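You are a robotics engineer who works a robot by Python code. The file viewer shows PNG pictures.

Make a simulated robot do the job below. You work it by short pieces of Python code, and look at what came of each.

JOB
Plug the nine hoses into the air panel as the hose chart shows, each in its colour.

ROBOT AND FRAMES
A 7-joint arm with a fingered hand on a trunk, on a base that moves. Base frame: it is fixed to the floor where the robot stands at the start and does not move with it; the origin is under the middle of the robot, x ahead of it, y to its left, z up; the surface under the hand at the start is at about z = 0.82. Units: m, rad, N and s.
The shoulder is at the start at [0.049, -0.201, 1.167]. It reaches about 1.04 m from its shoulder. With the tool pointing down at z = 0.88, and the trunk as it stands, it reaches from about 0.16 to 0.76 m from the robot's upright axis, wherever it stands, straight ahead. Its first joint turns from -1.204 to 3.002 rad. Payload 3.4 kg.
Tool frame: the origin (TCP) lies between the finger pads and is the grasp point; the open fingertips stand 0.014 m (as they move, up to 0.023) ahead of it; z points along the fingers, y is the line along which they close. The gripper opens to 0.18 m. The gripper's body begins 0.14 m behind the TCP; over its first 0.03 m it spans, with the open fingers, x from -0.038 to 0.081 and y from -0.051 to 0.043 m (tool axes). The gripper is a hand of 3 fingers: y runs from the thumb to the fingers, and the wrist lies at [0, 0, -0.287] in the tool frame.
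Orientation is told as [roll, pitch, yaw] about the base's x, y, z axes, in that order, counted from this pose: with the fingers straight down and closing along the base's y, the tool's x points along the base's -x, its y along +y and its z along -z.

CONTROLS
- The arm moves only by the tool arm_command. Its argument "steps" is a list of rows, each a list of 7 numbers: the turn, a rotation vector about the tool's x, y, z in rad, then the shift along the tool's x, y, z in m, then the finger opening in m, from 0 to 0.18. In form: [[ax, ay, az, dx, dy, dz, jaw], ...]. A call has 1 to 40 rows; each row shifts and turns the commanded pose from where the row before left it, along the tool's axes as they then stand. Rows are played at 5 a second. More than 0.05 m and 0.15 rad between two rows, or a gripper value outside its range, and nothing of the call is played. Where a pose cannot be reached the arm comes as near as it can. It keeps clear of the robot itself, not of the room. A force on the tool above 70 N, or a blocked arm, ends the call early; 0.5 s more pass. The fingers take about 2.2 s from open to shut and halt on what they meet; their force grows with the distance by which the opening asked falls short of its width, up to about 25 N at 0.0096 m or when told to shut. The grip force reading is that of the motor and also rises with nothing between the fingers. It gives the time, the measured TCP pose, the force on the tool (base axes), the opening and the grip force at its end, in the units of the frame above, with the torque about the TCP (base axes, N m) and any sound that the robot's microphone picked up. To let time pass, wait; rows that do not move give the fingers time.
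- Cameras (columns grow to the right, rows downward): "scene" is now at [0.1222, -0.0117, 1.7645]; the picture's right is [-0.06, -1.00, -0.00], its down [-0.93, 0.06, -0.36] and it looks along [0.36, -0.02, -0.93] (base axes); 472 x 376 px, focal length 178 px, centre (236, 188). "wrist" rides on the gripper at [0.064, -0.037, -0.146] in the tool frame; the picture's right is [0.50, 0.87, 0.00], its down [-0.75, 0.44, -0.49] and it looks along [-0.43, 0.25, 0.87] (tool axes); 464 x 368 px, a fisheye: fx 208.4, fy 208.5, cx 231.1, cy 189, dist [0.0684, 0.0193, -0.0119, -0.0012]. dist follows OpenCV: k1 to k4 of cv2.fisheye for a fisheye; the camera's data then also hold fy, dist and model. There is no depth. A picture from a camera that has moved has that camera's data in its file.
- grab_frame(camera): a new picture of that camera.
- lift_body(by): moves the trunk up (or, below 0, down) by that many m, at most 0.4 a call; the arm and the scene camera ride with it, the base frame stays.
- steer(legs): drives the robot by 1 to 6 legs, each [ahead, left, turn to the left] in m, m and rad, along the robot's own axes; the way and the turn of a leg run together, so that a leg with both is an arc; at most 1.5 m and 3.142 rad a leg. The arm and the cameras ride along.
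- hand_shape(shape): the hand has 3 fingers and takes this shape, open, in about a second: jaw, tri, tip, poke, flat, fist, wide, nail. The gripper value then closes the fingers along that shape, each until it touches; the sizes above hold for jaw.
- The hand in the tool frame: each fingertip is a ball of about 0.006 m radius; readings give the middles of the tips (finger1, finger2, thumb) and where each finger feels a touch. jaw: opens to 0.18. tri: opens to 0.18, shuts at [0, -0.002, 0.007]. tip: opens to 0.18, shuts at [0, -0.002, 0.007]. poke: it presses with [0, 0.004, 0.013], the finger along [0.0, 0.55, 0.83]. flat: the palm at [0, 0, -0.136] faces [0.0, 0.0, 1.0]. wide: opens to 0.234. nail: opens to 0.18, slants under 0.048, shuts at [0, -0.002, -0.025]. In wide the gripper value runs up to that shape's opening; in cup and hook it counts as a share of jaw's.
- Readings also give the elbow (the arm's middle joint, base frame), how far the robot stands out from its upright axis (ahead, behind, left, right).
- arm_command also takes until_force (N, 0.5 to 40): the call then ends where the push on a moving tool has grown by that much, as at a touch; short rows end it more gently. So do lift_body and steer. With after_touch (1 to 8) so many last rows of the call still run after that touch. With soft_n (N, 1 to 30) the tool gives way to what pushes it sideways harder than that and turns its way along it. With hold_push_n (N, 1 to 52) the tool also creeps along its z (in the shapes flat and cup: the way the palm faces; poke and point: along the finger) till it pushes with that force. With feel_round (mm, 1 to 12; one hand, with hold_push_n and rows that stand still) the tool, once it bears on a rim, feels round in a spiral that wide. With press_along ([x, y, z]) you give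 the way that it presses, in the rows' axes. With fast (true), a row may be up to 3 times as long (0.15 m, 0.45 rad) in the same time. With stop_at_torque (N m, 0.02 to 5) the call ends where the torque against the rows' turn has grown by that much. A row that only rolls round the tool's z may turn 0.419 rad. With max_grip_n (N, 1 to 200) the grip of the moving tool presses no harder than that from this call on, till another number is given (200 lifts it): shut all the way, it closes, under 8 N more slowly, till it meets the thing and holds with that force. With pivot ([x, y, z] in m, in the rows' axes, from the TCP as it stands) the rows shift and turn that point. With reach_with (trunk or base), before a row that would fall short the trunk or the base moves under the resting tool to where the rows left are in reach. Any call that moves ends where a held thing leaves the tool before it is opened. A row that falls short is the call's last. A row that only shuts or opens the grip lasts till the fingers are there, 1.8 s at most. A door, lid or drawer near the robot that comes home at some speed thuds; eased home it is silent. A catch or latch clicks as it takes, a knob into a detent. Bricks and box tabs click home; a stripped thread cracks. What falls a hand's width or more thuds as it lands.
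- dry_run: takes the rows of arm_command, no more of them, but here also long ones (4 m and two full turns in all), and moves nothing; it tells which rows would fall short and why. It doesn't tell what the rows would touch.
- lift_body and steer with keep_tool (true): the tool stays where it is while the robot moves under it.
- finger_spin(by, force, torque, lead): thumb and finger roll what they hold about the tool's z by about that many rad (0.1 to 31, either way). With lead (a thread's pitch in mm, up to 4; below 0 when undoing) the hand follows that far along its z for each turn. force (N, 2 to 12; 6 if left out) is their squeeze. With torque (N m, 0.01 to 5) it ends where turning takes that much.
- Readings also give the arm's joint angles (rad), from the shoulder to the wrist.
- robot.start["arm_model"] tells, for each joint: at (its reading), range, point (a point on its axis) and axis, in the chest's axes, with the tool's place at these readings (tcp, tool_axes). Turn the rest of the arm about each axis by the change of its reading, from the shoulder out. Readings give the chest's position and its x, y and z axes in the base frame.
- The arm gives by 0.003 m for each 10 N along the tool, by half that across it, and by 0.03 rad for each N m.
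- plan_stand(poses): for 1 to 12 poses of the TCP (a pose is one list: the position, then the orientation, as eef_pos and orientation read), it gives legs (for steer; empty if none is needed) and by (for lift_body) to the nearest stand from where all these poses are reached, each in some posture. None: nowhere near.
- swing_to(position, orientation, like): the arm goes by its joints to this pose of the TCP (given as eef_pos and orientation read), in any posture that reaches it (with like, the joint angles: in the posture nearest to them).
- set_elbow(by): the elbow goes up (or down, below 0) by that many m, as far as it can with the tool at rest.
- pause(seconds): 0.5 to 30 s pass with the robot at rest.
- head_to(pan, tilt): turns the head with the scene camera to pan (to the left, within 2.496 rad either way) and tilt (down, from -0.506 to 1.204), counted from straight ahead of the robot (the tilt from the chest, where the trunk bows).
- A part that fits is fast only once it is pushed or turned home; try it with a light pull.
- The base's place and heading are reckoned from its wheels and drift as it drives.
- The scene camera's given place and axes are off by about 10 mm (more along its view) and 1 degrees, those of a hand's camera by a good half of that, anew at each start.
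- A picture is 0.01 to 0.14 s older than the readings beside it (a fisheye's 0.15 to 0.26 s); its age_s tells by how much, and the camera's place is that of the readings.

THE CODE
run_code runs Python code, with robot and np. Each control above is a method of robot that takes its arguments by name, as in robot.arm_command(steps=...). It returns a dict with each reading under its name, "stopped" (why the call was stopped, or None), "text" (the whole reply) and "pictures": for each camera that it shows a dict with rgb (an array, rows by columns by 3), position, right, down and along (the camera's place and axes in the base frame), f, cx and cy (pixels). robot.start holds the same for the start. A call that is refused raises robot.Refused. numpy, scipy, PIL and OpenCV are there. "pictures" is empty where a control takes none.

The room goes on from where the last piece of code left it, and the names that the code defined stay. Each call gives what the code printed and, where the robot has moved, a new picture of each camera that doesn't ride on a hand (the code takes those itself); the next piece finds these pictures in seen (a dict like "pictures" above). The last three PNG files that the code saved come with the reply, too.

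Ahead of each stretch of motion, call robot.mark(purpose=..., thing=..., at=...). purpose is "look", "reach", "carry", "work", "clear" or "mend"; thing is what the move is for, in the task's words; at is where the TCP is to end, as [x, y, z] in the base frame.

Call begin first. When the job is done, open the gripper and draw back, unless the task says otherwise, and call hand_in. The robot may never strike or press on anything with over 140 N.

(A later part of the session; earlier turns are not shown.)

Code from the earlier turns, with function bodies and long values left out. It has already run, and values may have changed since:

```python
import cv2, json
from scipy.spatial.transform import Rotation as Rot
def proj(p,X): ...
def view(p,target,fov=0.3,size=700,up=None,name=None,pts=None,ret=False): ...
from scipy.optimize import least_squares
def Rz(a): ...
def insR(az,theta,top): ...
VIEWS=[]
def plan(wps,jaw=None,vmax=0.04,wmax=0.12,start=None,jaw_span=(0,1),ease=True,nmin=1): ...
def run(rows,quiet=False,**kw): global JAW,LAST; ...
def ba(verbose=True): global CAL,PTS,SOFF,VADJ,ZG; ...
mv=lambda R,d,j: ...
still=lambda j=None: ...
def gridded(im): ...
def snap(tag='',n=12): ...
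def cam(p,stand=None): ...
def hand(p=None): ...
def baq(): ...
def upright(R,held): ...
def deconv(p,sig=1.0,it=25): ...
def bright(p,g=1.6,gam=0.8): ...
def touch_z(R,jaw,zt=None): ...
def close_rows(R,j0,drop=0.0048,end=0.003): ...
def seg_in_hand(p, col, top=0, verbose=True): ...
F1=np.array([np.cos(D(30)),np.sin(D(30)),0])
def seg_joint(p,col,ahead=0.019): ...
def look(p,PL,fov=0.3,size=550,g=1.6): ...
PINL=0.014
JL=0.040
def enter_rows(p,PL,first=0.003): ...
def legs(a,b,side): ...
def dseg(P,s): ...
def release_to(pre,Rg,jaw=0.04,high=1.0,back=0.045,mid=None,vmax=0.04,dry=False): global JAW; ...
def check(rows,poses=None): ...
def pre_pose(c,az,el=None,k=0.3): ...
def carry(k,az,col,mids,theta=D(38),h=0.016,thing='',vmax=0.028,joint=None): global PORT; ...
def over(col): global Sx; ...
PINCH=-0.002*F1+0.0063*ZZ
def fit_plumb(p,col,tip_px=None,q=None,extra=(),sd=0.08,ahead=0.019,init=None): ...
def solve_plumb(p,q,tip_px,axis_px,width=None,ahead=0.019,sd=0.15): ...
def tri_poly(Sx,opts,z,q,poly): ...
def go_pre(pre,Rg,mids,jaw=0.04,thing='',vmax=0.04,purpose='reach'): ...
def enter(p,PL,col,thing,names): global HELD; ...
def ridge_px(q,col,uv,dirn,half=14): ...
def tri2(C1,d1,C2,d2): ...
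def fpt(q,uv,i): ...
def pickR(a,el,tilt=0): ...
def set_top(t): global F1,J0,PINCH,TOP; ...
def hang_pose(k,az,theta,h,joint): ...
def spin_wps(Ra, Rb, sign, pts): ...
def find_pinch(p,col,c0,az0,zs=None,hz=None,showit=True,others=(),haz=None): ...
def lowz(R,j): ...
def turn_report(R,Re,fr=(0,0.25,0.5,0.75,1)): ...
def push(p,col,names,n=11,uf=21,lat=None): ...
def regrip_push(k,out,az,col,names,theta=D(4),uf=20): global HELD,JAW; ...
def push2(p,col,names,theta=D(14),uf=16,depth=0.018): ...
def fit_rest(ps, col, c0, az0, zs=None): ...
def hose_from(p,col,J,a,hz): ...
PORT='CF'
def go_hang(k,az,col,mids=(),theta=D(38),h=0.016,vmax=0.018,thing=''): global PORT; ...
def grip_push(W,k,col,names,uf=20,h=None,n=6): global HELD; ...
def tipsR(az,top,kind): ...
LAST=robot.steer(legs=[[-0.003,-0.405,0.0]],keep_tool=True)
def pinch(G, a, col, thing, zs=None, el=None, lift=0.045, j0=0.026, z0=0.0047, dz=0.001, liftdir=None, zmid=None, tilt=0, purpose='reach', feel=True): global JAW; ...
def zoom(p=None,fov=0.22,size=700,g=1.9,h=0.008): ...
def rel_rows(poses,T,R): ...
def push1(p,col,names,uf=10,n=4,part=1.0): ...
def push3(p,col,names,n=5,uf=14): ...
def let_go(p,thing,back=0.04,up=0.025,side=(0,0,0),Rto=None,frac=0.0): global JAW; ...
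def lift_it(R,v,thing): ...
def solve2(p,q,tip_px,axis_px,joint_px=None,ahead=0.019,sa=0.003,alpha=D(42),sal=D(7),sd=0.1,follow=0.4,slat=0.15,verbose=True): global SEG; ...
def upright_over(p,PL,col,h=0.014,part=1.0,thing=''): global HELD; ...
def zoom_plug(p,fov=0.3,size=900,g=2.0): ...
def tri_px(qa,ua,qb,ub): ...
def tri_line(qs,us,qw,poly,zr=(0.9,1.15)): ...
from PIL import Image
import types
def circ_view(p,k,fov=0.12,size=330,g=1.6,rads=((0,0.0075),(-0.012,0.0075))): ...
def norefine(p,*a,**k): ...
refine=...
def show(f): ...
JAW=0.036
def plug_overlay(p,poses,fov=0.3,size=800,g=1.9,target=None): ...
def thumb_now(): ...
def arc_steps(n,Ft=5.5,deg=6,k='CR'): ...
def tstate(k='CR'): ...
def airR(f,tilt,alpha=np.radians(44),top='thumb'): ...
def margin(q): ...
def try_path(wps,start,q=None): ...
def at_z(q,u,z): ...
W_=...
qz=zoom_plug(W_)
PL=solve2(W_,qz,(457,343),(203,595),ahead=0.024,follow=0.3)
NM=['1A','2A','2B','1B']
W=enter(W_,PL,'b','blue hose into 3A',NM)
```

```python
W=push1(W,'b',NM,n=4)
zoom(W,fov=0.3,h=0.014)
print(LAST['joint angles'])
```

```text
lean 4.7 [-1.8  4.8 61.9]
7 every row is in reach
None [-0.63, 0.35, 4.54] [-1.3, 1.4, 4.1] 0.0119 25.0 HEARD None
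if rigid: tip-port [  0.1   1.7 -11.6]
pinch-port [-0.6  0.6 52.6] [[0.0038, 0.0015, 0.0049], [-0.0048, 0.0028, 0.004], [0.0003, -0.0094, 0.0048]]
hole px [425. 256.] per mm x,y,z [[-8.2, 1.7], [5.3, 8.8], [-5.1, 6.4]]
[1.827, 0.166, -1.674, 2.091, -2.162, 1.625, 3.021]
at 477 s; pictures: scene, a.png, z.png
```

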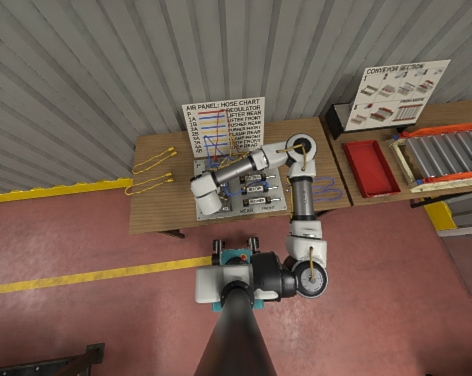

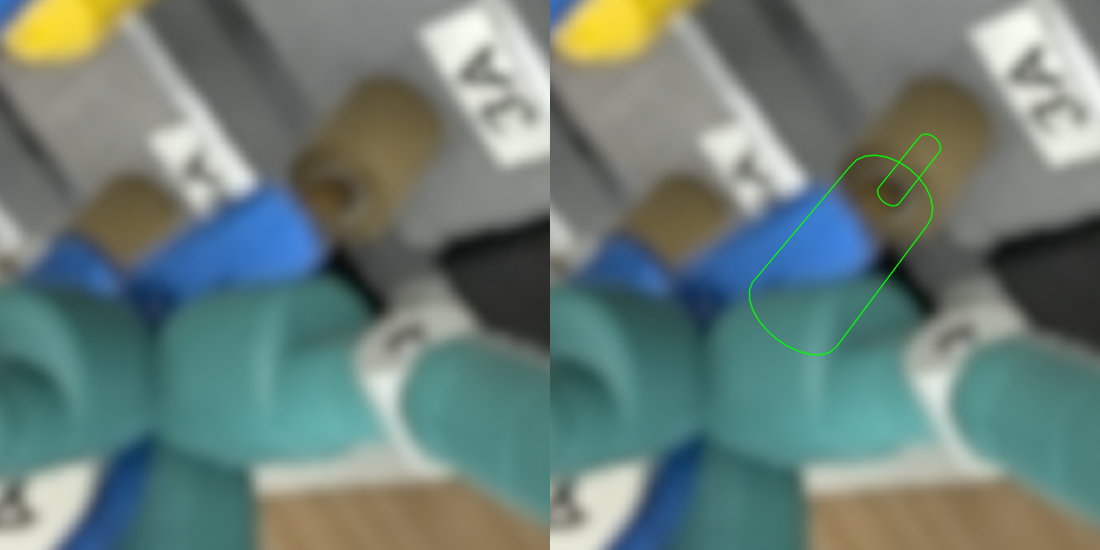

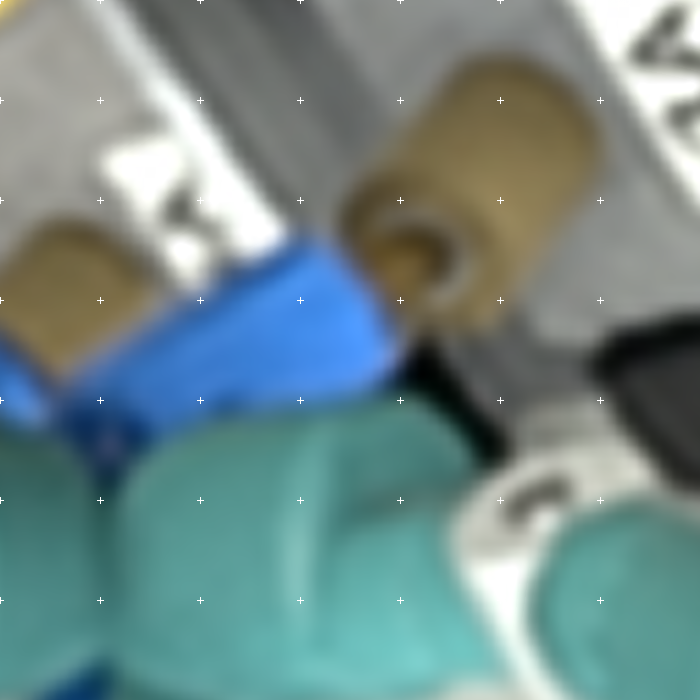

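```python
show(zoom)
def fit_lean(p,q,front_px,end_px,seg=0.024,sseg=0.002,k=None):
    k=k or PORT; P=PTS[k]; T_,R_=hand(p); pin=T_+R_@PINCH
    def un(x):
        u=np.array([x[0],x[1],1.]); u/=np.linalg.norm(u); return u,x[2]
    def r(x):
        u,t=un(x); j=P+u*(JL-t)
        out=list((proj(q,P+u*(PINL-t))-np.array(front_px))/8)+list((proj(q,P+u*(0.042-t))-np.array(end_px))/12)
        if seg: out.append((np.linalg.norm(j-pin)-seg)/sseg)
        return np.array(out)
    o=least_squares(r,[0.1,-0.1,0.002],x_scale=[0.1,0.1,0.001]); u,t=un(o.x); j=P+u*(JL-t)
    print('u',u.round(2),'lean %.0f'%np.degrees(np.arccos(u[2])),'pin in %.1f'%(t*1000),'joint-port',((j-P)*1000).round(1),'seg',((j-pin)*1000).round(1),'cost',round(2*o.cost,1))
    return u,t,j,pin
def zq(p,fov=0.3,h=0.014,size=700,g=1.9,k=None):
    q=view(bright(cam(p),g),PTS[k or PORT]+np.array([0,0,h]),fov=fov,size=size,ret=True)
    return q
q5=zq(W); print(proj(q5,PTS['3A']))
u,t,j,pin=fit_lean(W,q5,(355,290),(95,435))
```

```text
zoom
4: snap 'zoom' 24 call2 =>Wz
5: p pop_jump_if_none:to L1 p .get 'adj' call1 pop_jump_if_none:to L1 p 'adj' binary_subscr Wz 'adj' =>None
6: view bright deconv cam Wz call1 1.0 12 call3 g call2 PTS PORT binary_subscr 0 0 h L3 + ('fov', 'size') True ('ret',) call5 =>qz Image .fromarray gridded qz 'rgb' binary_subscr call1 call1 .save 'z.png' call1
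7: print 'hole px' proj qz PTS PORT binary_subscr call2 .round call0 'per mm x,y,z' range 3 call1 get_iter i swap L0 swap get_iter for_iter:to L3 =>i proj qz PTS PORT binary_subscr np .eye 3 call1 i binary_subscr 0.001 * + call2 proj qz PTS PORT binary_subscr call2 - .round 1 call1 .tolist call0 list_append jump_backward:to L2 end_for swap =>i call4 qz return_value
None: swap
7: swap =>i reraise
[424.6889385  256.33700724]
u [ 0.28 -0.23  0.93] lean 21 pin in 5.7 joint-port [ 9.6 -7.8 32. ] seg [ 10.3  -8.4 -20.6] cost 0.4
at 477 s; pictures: none, as the robot has not moved
```

```python
def straighten(p,u,t,j,pin,extra=0.0,yaw=0.0,part=1.0,n=5,dry=False):
    T_,R_=hand(p); P=PTS[PORT]
    s=(j-pin); L=np.linalg.norm(s); s/=L
    axv=np.cross(s,[0,0,-1.]); ang=np.arcsin(np.linalg.norm(axv)); axv/=np.linalg.norm(axv)
    axu=np.cross(u,[0,0,1.]); angu=np.arcsin(np.linalg.norm(axu)); axu/=np.linalg.norm(axu)
    poses=[]
    for i in range(1,n+1):
        f=i/n
        M=Rz(yaw*f)@Rot.from_rotvec(axv*ang*f*part).as_matrix()
        ji=P+Rot.from_rotvec(axu*angu*f).as_matrix()@u*(JL-t+extra*min(1,2*f))
        poses.append((ji+M@(T_-j),M@R_))
    rows=rel_rows(poses,T_,R_)
    print('tool z',poses[-1][1][:,2].round(2))
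    if not check(rows,poses) or dry: return None
    run(rows+[still(),still()],quiet=True); print(LAST['stopped'],LAST.get('mean force'),LAST['gripper_width'],LAST['grasp_force'],LAST['joint angles'])
    return True
robot.mark(purpose='work',thing='blue hose into 3A',at=[float(x) for x in PTS['3A']+[0,0,0.055]])
if straighten(W,u,t,j,pin,extra=0.001,n=6):
    W=snap('3A straight',12); refine(W,NM)
    q5=zoom(W,fov=0.3,h=0.018)
```

```text
tool z [ 0.29  0.36 -0.89]
6 every row is in reach | model: end [ 1.52  0.51 -1.32  1.97 -1.86  1.37  2.67] err 0.0000
None [0.22, -0.5, 1.91] 0.0119 24.7 [1.611, 0.494, -1.408, 1.974, -1.827, 1.321, 2.717]
ports ['1A', '2A', '2B'] adj [-0.8 -0.8 -0.1 -0.4  0.6  0.1] rms px 0.07
hole px [348. 216.] per mm x,y,z [[-8.1, 5.1], [6.7, 6.0], [0.1, 7.0]]
at 479 s; pictures: scene, z.png
```

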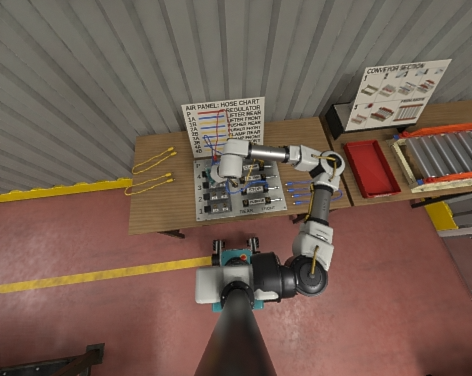

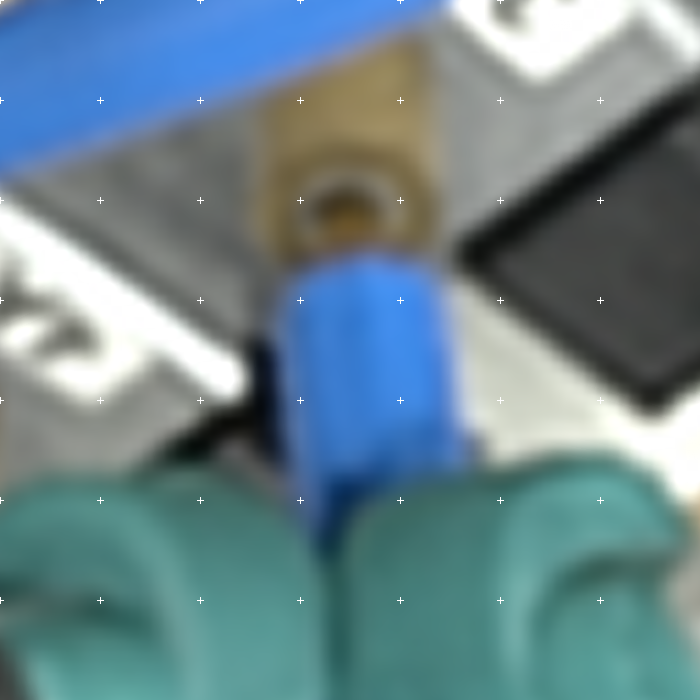

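```python
T_,R_=hand(W)
run([mv(R_,np.array([0.0004,-0.0004,-0.002]),JAW)]*3+[still(),still()],quiet=True)
print(LAST['stopped'],LAST.get('mean force'),LAST['gripper_width'],LAST['grasp_force'],LAST.get('heard'))
W=snap('3A push',12); refine(W,NM)
q5=zoom(W,fov=0.3,h=0.018)
T_,R_=hand(W); print(((T_+R_@PINCH-PTS['3A'])*1000).round(1))
```

```text
None [-0.4, -0.79, 3.32] 0.0119 25.6 None
ports ['1A', '2A', '2B'] adj [ 0.1 -1.2  0.  -0.4  0.1 -0.2] rms px 0.08
hole px [348. 211.] per mm x,y,z [[-8.3, 5.1], [6.8, 6.0], [0.1, 7.3]]
[ 1.9 -2.8 54.1]
at 480 s; pictures: scene, z.png
```

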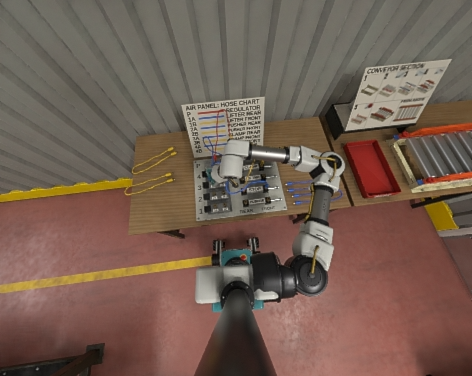

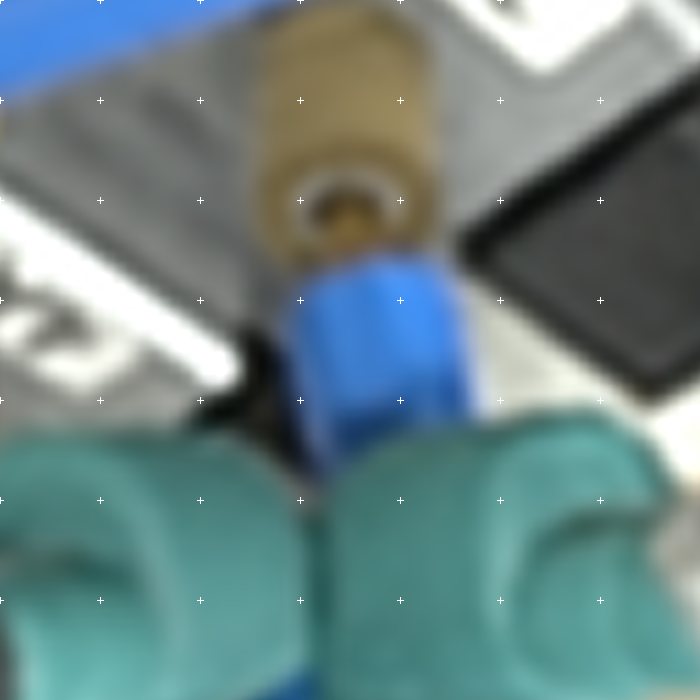

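```python
e=np.array([np.cos(np.radians(48)),np.sin(np.radians(48)),0])
run([mv(R_,e*0.0035+np.array([0,0,0.0012]),JAW),mv(R_,e*0.0035+np.array([0,0,0.0005]),JAW),mv(R_,e*0.003,JAW),still(),still()],quiet=True)
print(LAST['stopped'],LAST.get('mean force'),LAST['gripper_width'],LAST['grasp_force'],LAST.get('heard'))
W=snap('3A push',12); refine(W,NM)
q5=zoom(W,fov=0.26,h=0.014)
T_,R_=hand(W); print(((T_+R_@PINCH-PTS['3A'])*1000).round(1))
```

```text
None [-0.59, -1.25, 1.82] 0.0119 25.2 None
ports ['1A', '2A', '2B'] adj [ 0.2 -1.7 -0.3 -0.7 -0.1 -0.2] rms px 0.07
hole px [347. 228.] per mm x,y,z [[-9.9, 6.2], [8.1, 7.4], [0.2, 8.3]]
[ 8.5  4.  53.9]
at 482 s; pictures: scene, z.png
```

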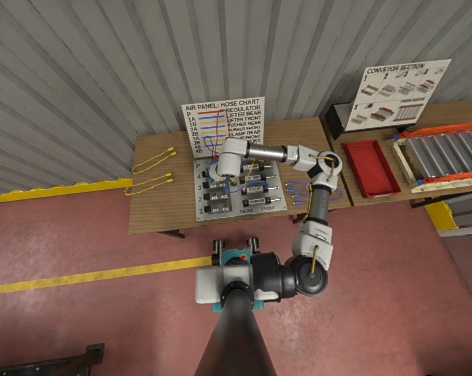

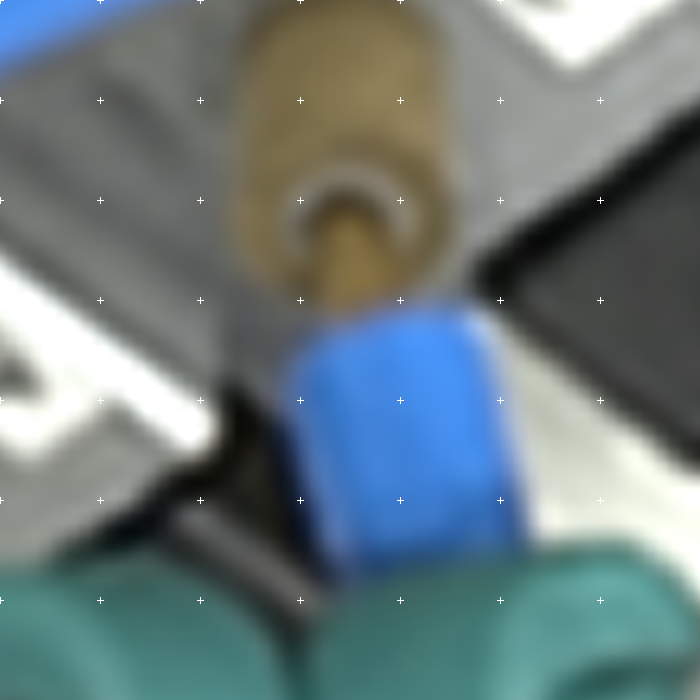

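```python
Wa,qa_=W,q5
P3=PTS['3A']; j=P3+np.array([0.0049,0.0160,0.0325]); u=(j-P3)/np.linalg.norm(j-P3); t=JL-np.linalg.norm(j-P3); pin=T_+R_@PINCH
print(u,t)
if straighten(W,u,t,j,pin,extra=0.0005,part=0.9,n=6):
    W=snap('3A straight',12); refine(W,NM)
    q5=zoom(W,fov=0.3,h=0.018)
    T_,R_=hand(W); print(((T_+R_@PINCH-PTS['3A'])*1000).round(1))
```

```text
[0.13404499 0.43769794 0.88907393] 0.0034451097662706875
tool z [ 0.42 -0.06 -0.91]
6 every row is in reach | model: end [ 1.84  0.17 -1.61  1.83 -1.82  1.62  2.78] err 0.0000
None [0.88, 0.68, 1.84] 0.0117 24.4 [1.778, 0.164, -1.557, 1.826, -1.866, 1.67, 2.773]
ports ['1A', '2A', '2B', '1B'] adj [-0.3 -1.3 -0.7 -0.8  0.4 -0.1] rms px 0.1
hole px [408. 262.] per mm x,y,z [[-8.1, 3.7], [5.3, 8.3], [-3.0, 4.6]]
[-0.2 -0.2 61.4]
at 485 s; pictures: scene, z.png
```

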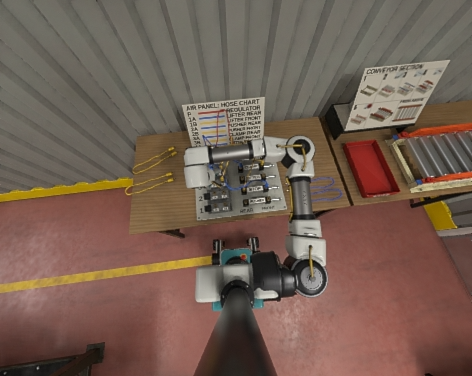

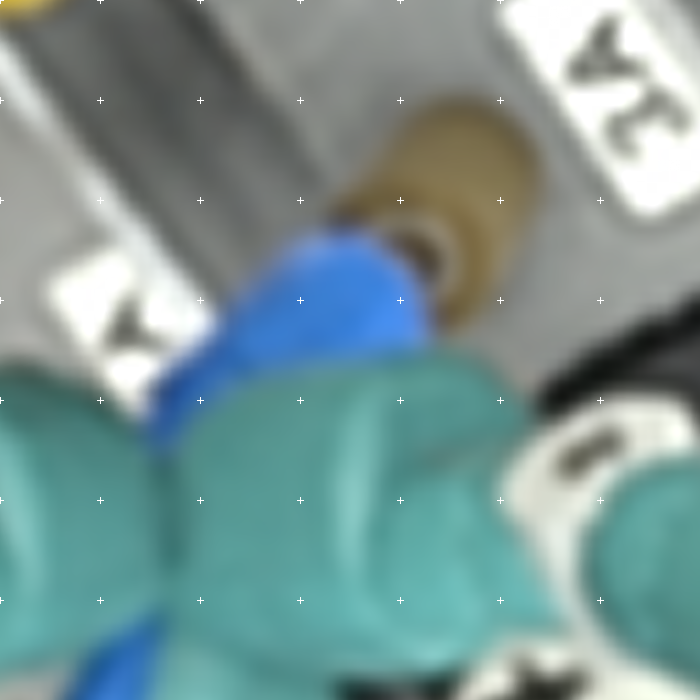

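```python
run([mv(R_,np.array([-0.0008,0.0015,0]),JAW),mv(R_,np.array([-0.0007,0.0013,-0.001]),JAW),mv(R_,np.array([0,0,-0.002]),JAW),mv(R_,np.array([0,0,-0.0015]),JAW),still(),still()],quiet=True)
print(LAST['stopped'],LAST.get('mean force'),LAST['gripper_width'],LAST['grasp_force'],LAST.get('heard'))
W=snap('3A push',12); refine(W,NM)
q5=zoom(W,fov=0.3,h=0.018)
T_,R_=hand(W); print(((T_+R_@PINCH-PTS['3A'])*1000).round(1))
Image.fromarray(np.clip(np.asarray(bright(W,1.3)['rgb']),0,255).astype(np.uint8)).resize((1160,920),Image.LANCZOS).save('w.png')
```

```text
None [0.01, 0.39, 2.71] 0.0117 24.7 None
ports ['1A', '2A', '2B'] adj [-0.4 -0.6 -0.3 -0.5  0.3  0. ] rms px 0.08
hole px [412. 261.] per mm x,y,z [[-8.1, 3.8], [5.4, 8.4], [-3.2, 4.6]]
[-1.2  3.4 57.9]
at 486 s; pictures: scene, z.png, w.png
```

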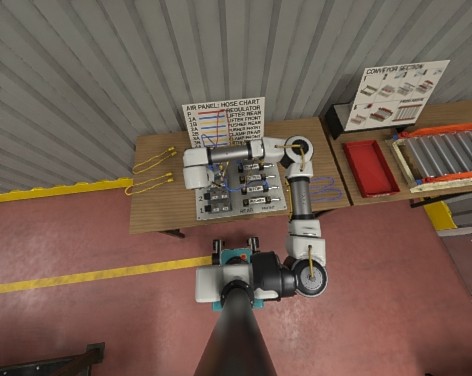

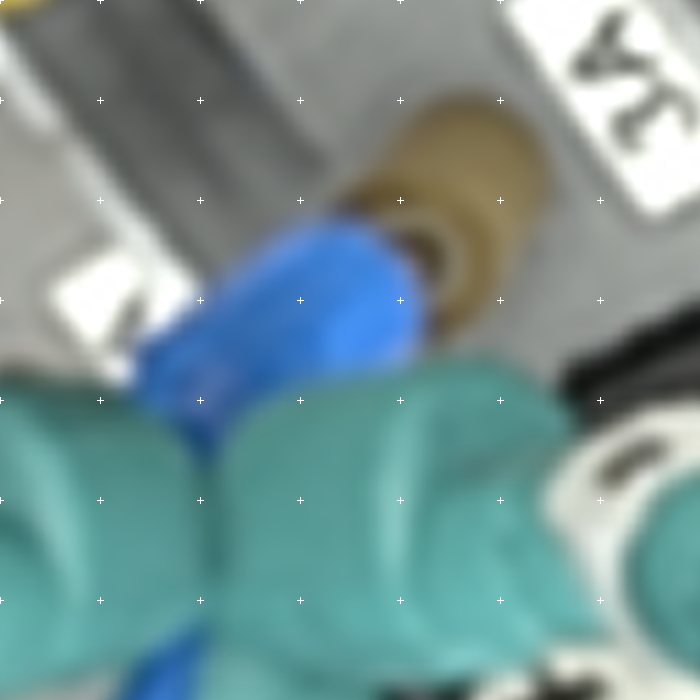

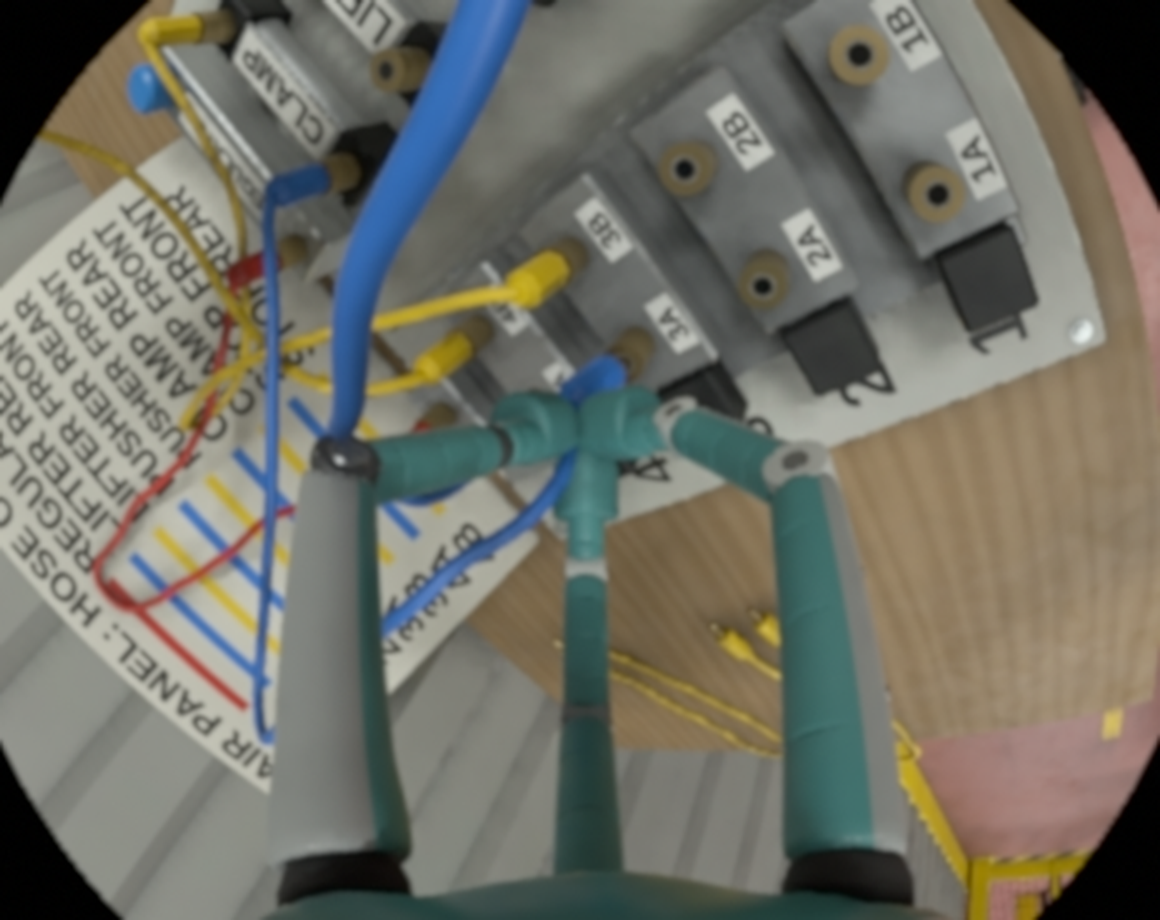

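```python
def tips_view(p,fov=0.45,size=600,g=1.6):
    T_,R_=hand(p); q=view(bright(cam(p),g),T_+R_@np.array([0,0,0.008]),fov=fov,size=size,ret=True)
    im=np.ascontiguousarray(np.asarray(q['rgb']).astype(np.uint8))
    for t in p['tips']:
        X=T_+R_@np.array(t); u=proj(q,X); r=0.006*q['f']/np.linalg.norm(X-np.array(q['position']))
        cv2.circle(im,(int(u[0]),int(u[1])),int(r),(255,0,255),1)
    return im
Vo=[v for v in VIEWS if v.get('tag')=='pre'][-1]
Vc=[v for v in VIEWS if v.get('tag')=='over CR'][-1]
Vs=[v for v in VIEWS if v.get('tag')=='CR slip'][-1]
ims=[tips_view(v) for v in (W,Vo,Vc,Vs)]
Image.fromarray(np.vstack([np.hstack(ims[:2]),np.hstack(ims[2:])])).save('b.png')
print(W['tips'],Vo['tips'],Vc['tips'],Vs['tips'])
```

```text
[[ 0.0048  0.0009  0.0048]
 [-0.004   0.0025  0.0046]
 [ 0.0003 -0.0094  0.0048]] [[ 0.0191  0.0111  0.0065]
 [-0.0204  0.0119  0.0071]
 [ 0.0003 -0.024   0.0072]] [[ 0.0059  0.0039  0.0053]
 [-0.0061  0.0016  0.0045]
 [-0.0009 -0.0024  0.0018]] [[ 0.      0.0115  0.0039]
 [-0.0025 -0.0033  0.0046]
 [-0.0008  0.007  -0.0017]]
at 486 s; pictures: b.png
```

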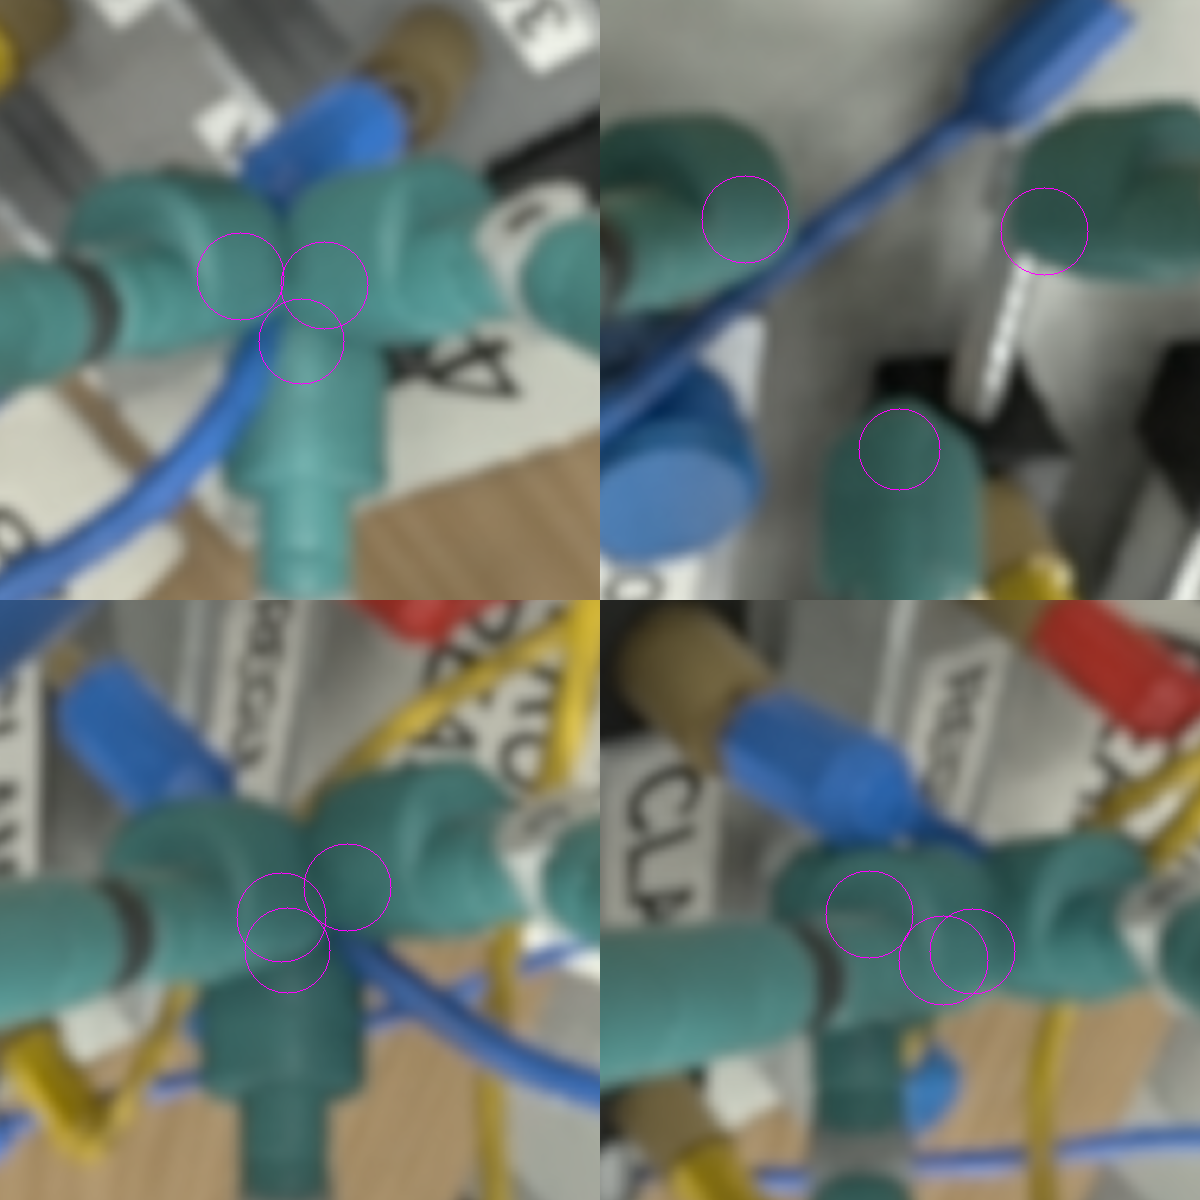

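```python
def fit_hex(p,q,front_px,rear_px,t0=0.003,st=0.0015,hexl=0.024,k=None):
    k=k or PORT; P=PTS[k]; T_,R_=hand(p); pin=T_+R_@PINCH
    def un(x):
        u=np.array([x[0],x[1],1.]); u/=np.linalg.norm(u); return u,x[2]
    def r(x):
        u,t=un(x)
        return np.array(list((proj(q,P+u*(PINL-t))-np.array(front_px))/8)+list((proj(q,P+u*(PINL+hexl-t))-np.array(rear_px))/10)+[(t-t0)/st])
    o=least_squares(r,[0.1,-0.1,0.002],x_scale=[0.1,0.1,0.001]); u,t=un(o.x); j=P+u*(JL-t)
    print('u',u.round(2),'lean %.0f'%np.degrees(np.arccos(u[2])),'pin in %.1f'%(t*1000),'joint-port',((j-P)*1000).round(1),'seg',((j-pin)*1000).round(1),'len %.1f'%(1000*np.linalg.norm(j-pin)),'cost',round(2*o.cost,1))
    return u,t,j,pin
for hl in (0.022,0.024,0.026):
    u,t,j,pin=fit_hex(W,q5,(352,290),(190,415),hexl=hl)
ims=[]
for k in ['3B','CR']:
    qq=view(bright(cam(W),1.7),PTS[k]+[0,0,0.015],fov=0.26,size=500,ret=True); im=np.ascontiguousarray(qq['rgb'].astype(np.uint8))
    for h,r_ in [(0,0.0075),(0.024,0.0075),(0.029,0.004)]:
        for a_ in np.linspace(0,2*np.pi,30):
            uu=proj(qq,PTS[k]+[r_*np.cos(a_),r_*np.sin(a_),h]); cv2.circle(im,(int(uu[0]),int(uu[1])),1,(255,0,0),-1)
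    ims.append(im)
Image.fromarray(np.hstack(ims)).save('b.png')
```

```text
u [ 0.32 -0.15  0.94] lean 21 pin in 4.6 joint-port [11.3 -5.2 33.1] seg [ 12.5  -8.6 -24.8] len 29.1 cost 4.1
u [ 0.23 -0.16  0.96] lean 16 pin in 4.1 joint-port [ 8.3 -5.9 34.4] seg [  9.5  -9.3 -23.5] len 27.0 cost 2.8
u [ 0.16 -0.18  0.97] lean 14 pin in 3.6 joint-port [ 5.8 -6.4 35.3] seg [  7.   -9.8 -22.6] len 25.6 cost 2.0
at 486 s; pictures: b.png
```

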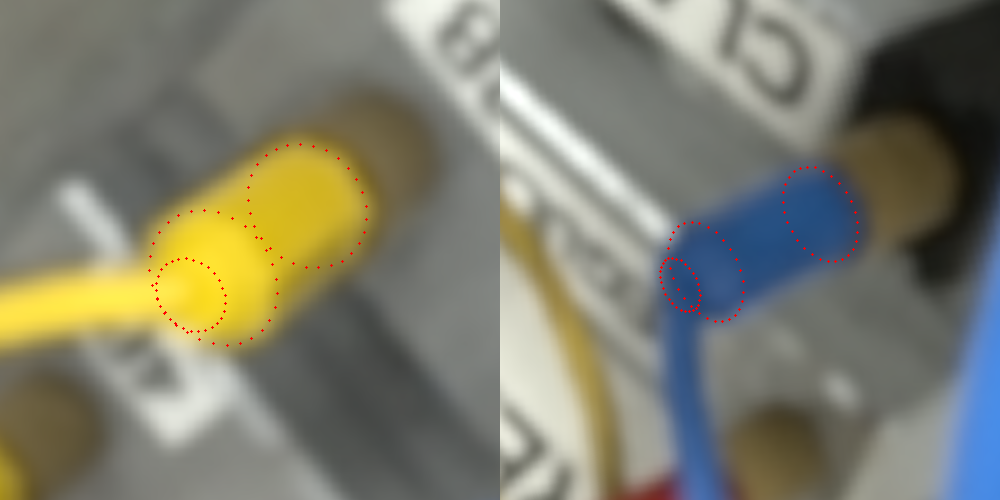

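```python
u,t,j,pin=fit_hex(W,q5,(352,290),(190,415))
s=(j-pin)/np.linalg.norm(j-pin)
robot.mark(purpose='work',thing='blue hose into 3A',at=[float(x) for x in PTS['3A']+[0,0,0.04]])
run([still()]*4,quiet=True,max_grip_n=1.5)
print(LAST['stopped'],LAST.get('mean force'),LAST['gripper_width'],LAST['grasp_force'],LAST['fingertips'],LAST.get('touch'))
if not LAST['stopped']:
    run([mv(R_,s*0.002,JAW)]*3+[still(),still()],quiet=True)
    print(LAST['stopped'],LAST.get('mean force'),LAST['gripper_width'],LAST['grasp_force'],LAST['fingertips'],LAST.get('touch'))
W=snap('3A slide',12); refine(W,NM)
q5=zoom(W,fov=0.3,h=0.018)
T_,R_=hand(W); print(((T_+R_@PINCH-PTS['3A'])*1000).round(1))
```

```text
u [ 0.23 -0.16  0.96] lean 16 pin in 4.1 joint-port [ 8.3 -5.9 34.4] seg [  9.5  -9.3 -23.5] len 27.0 cost 2.8
None [-0.05, 0.37, 2.54] 0.0088 1.8 [[0.0061, 0.0009, 0.006], [-0.0059, 0.006, 0.0056], [0.0004, -0.0097, 0.0053]] None
None [-0.36, 0.75, 1.76] 0.0089 1.4 [[0.0049, 0.0028, 0.0056], [-0.0069, 0.0063, 0.0073], [0.0002, -0.011, 0.0072]] None
ports ['1A', '2A', '2B'] adj [-0.3 -1.4 -0.3 -0.8  0.3 -0. ] rms px 0.1
hole px [412. 256.] per mm x,y,z [[-8.4, 3.8], [5.6, 8.6], [-3.2, 4.9]]
[ 1.6  0.8 51.7]
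at 488 s; pictures: scene, z.png
```

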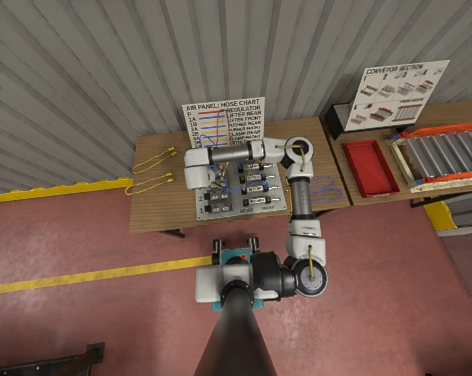

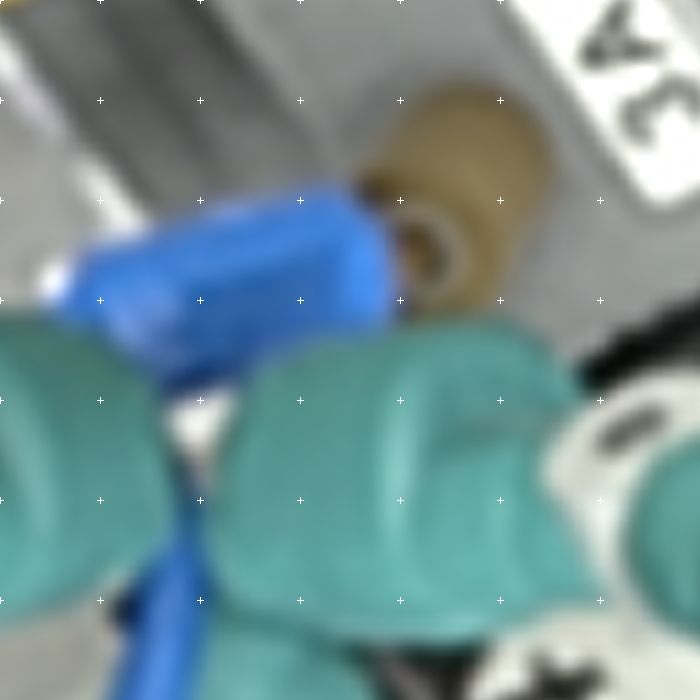

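```python
u,t,j,pin=fit_hex(W,q5,(345,262),(125,322))
L=np.linalg.norm(j-pin)+JL-t; print('chain',L)
tgt=PTS['3A']+np.array([-0.002,0.003,0.0605]); d=tgt-pin; print(d)
run([mv(R_,d*w,JAW) for w in (0.25,0.3,0.3,0.15)]+[still(),still()],quiet=True)
print(LAST['stopped'],LAST.get('mean force'),LAST['gripper_width'],LAST['grasp_force'],LAST['fingertips'],LAST.get('touch'))
W=snap('3A slide',12); refine(W,NM)
q5=zoom(W,fov=0.3,h=0.018)
T_,R_=hand(W); print(((T_+R_@PINCH-PTS['3A'])*1000).round(1))
```

```text
u [ 0.31 -0.43  0.85] lean 32 pin in 4.7 joint-port [ 10.8 -15.   30.1] seg [  9.1 -15.9 -21.6] len 28.3 cost 3.7
chain 0.06363183268055403
[-0.00363316  0.00216979  0.0088216 ]
None [-0.29, 0.28, 0.3] 0.0085 1.2 [[0.0049, 0.0028, 0.0056], [-0.0078, 0.0053, 0.0072], [0.0002, -0.011, 0.0072]] None
ports ['1A', '2A', '2B'] adj [-0.  -0.5 -0.4 -0.5  0.  -0.1] rms px 0.07
hole px [411. 262.] per mm x,y,z [[-8.1, 3.8], [5.4, 8.3], [-3.2, 4.6]]
[-1.9  3.1 59.9]
at 490 s; pictures: scene, z.png
```

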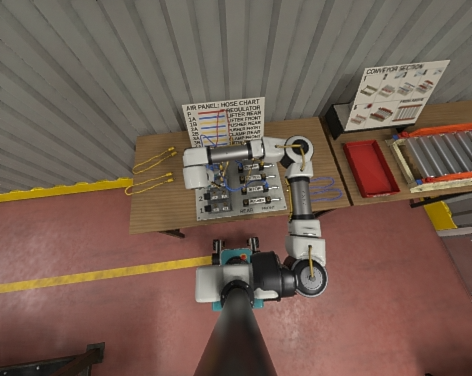

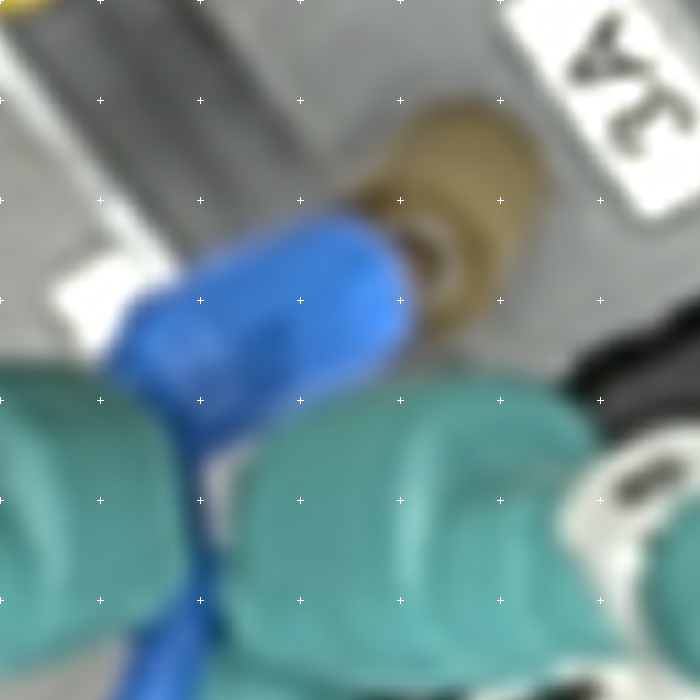

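```python
u,t,j,pin=fit_hex(W,q5,(345,285),(175,372))
d=np.array([-0.0025,0.0035,0.0022])
run([mv(R_,d*w,JAW) for w in (0.4,0.4,0.2)]+[still(),still()],quiet=True)
print(LAST['stopped'],LAST.get('mean force'),LAST['gripper_width'],LAST['grasp_force'],LAST['fingertips'],LAST.get('touch'))
W=snap('3A slide',12); refine(W,NM)
q5=zoom(W,fov=0.3,h=0.018)
T_,R_=hand(W); print(((T_+R_@PINCH-PTS['3A'])*1000).round(1))
```

```text
u [ 0.2  -0.28  0.94] lean 20 pin in 3.5 joint-port [  7.3 -10.1  34.3] seg [  9.2 -13.2 -25.6] len 30.2 cost 1.0
None [0.19, 0.34, 0.46] 0.0079 1.4 [[0.0049, 0.0028, 0.0056], [-0.0078, 0.0053, 0.0072], [0.0002, -0.011, 0.0072]] None
ports ['1A', '2A', '2B'] adj [ 0.4 -1.  -0.2 -0.7 -0.4 -0.3] rms px 0.09
hole px [412. 265.] per mm x,y,z [[-7.9, 3.8], [5.4, 8.2], [-3.3, 4.4]]
[-4.9  6.9 62.4]
at 492 s; pictures: scene, z.png
```

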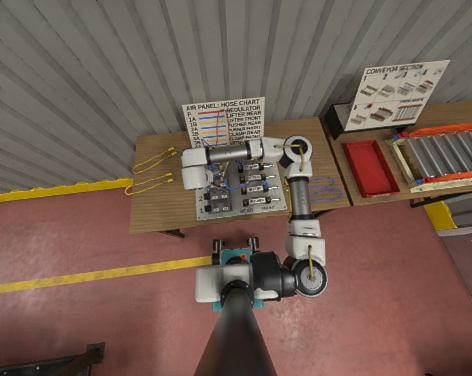

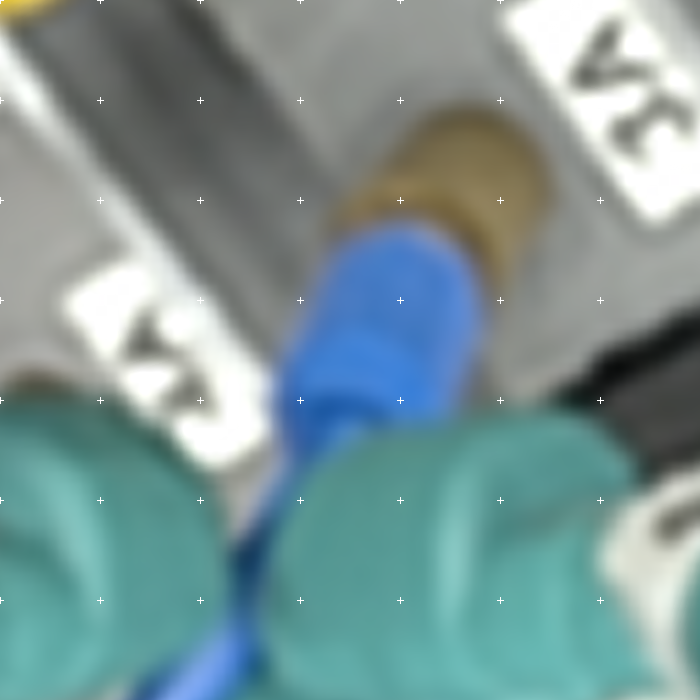

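```python
u,t,j,pin=fit_hex(W,q5,(407,292),(358,405))
qq=view(bright(deconv(cam(snap('z',24)),1.0,12),1.6),T_+R_@PINCH+np.array([0,0,-0.012]),fov=0.42,size=900,ret=True)
im=np.ascontiguousarray(qq['rgb'].astype(np.uint8))
for X in (j,pin,PTS['3A']):
    uu=proj(qq,X); cv2.circle(im,(int(uu[0]),int(uu[1])),5,(255,0,0),-1)
Image.fromarray(gridded(im)).save('b.png')
```

```text
u [-0.23  0.01  0.97] lean 13 pin in 4.1 joint-port [-8.3  0.3 35. ] seg [ -3.3  -6.6 -27.4] len 28.4 cost 3.1
at 492 s; pictures: b.png
```

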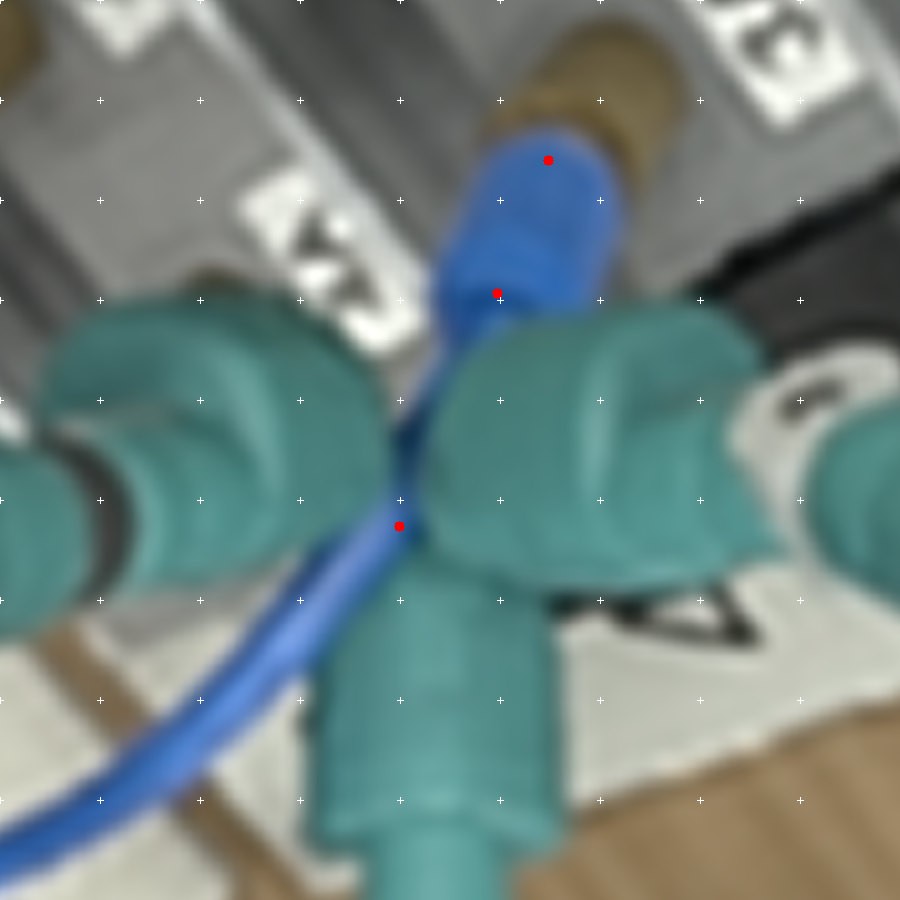

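```python
Rv=insR(np.radians(8),np.radians(8),'f1')
c0=PTS['3A']+np.array([-0.004,0.0,0.052])
pg=c0-Rv@np.array([0,0,0.0065])
robot.mark(purpose='mend',thing='blue hose plug at 3A',at=[float(x) for x in PTS['3A']+[0,0,0.028]])
r1=[still(0.012),still(0.021)]
JAW=0.032
r2,poses=plan([(pg,Rv)],jaw=0.032,vmax=0.006,wmax=0.09,start=(T_,R_))
for r in r2: r[6]=0.032
if check(r1+r2):
    run(r1+r2+[still(0.032)]*2,quiet=True,max_grip_n=200)
    print(LAST['stopped'],LAST.get('mean force'),LAST['gripper_width'],LAST['grasp_force'],LAST['fingertips'],LAST.get('touch'),LAST.get('heard'))
W=snap('3A open',12); refine(W,NM)
q5=zoom(W,fov=0.4,h=0.022,size=900)
T_,R_=hand(W); print(((T_+R_@PINCH-PTS['3A'])*1000).round(1))
```

```text
9 every row is in reach
None [0.12, -0.13, 0.23] 0.0328 0.0 [[0.0192, 0.0113, 0.0069], [-0.0185, 0.0111, 0.0071], [0.0002, -0.022, 0.0068]] None None
ports ['1A', '2A', '2B', '1B'] adj [ 0.  -0.2 -0.8 -0.4 -0.1 -1.6] rms px 0.19
hole px [475. 355.] per mm x,y,z [[-9.1, 2.9], [3.6, 8.5], [-1.0, 4.0]]
[-2.2  0.7 52.2]
at 495 s; pictures: scene, z.png
```

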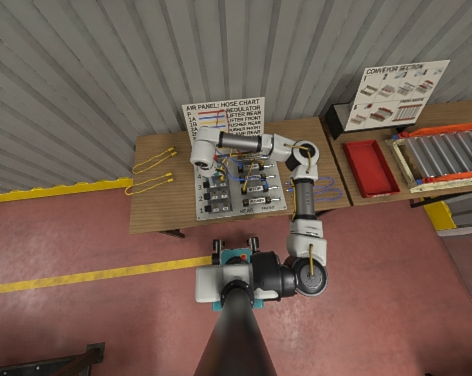

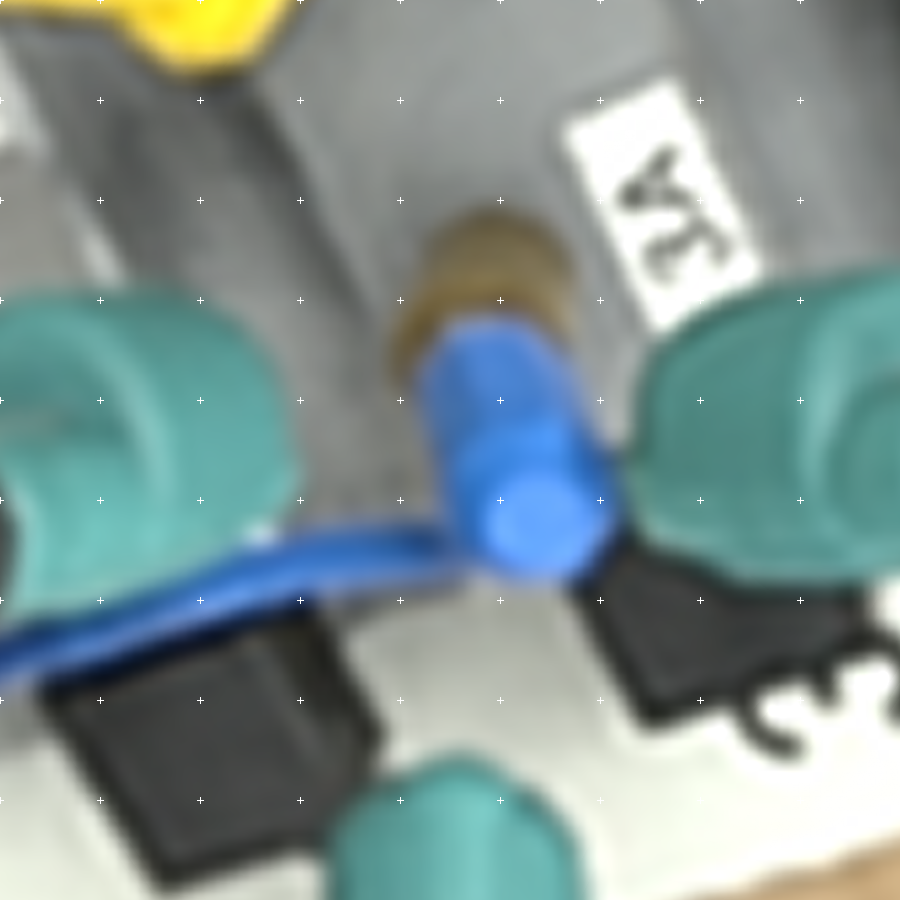

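```python
u,t,j,pin=fit_hex(W,q5,(495,385),(535,500))
cb=PTS['3A']+u*0.027
d=cb-(T_+R_@np.array([0,0,0.0065])); print(d)
run([mv(R_,np.array([d[0]*0.6,d[1]*0.6,d[2]*0.15]),JAW),mv(R_,np.array([d[0]*0.4,d[1]*0.4,d[2]*0.3]),JAW),mv(R_,np.array([0,0,d[2]*0.35]),JAW),mv(R_,np.array([0,0,d[2]*0.2]),JAW),still(),still()],quiet=True)
print(LAST['stopped'],LAST.get('mean force'),LAST.get('touch'))
W=snap('3A round',12); refine(W,NM)
q5=zoom(W,fov=0.4,h=0.022,size=700)
T_,R_=hand(W); print(((T_+R_@np.array([0,0,0.0065])-PTS['3A'])*1000).round(1))
```

```text
u [-0.26  0.06  0.96] lean 15 pin in 3.6 joint-port [-9.3  2.1 35.1] seg [ -7.1   1.4 -17.1] len 18.6 cost 1.6
[-0.00277534  0.00111369 -0.02569704]
None [0.46, 0.03, 0.03] None
ports ['1A', '2A', '2B', '1B'] adj [-0.3 -0.2 -0.2 -0.2  0.2 -0.1] rms px 0.12
hole px [376. 258.] per mm x,y,z [[-7.8, 2.4], [3.2, 7.2], [-1.1, 3.8]]
[-6.6  1.  26.3]
at 496 s; pictures: scene, z.png
```

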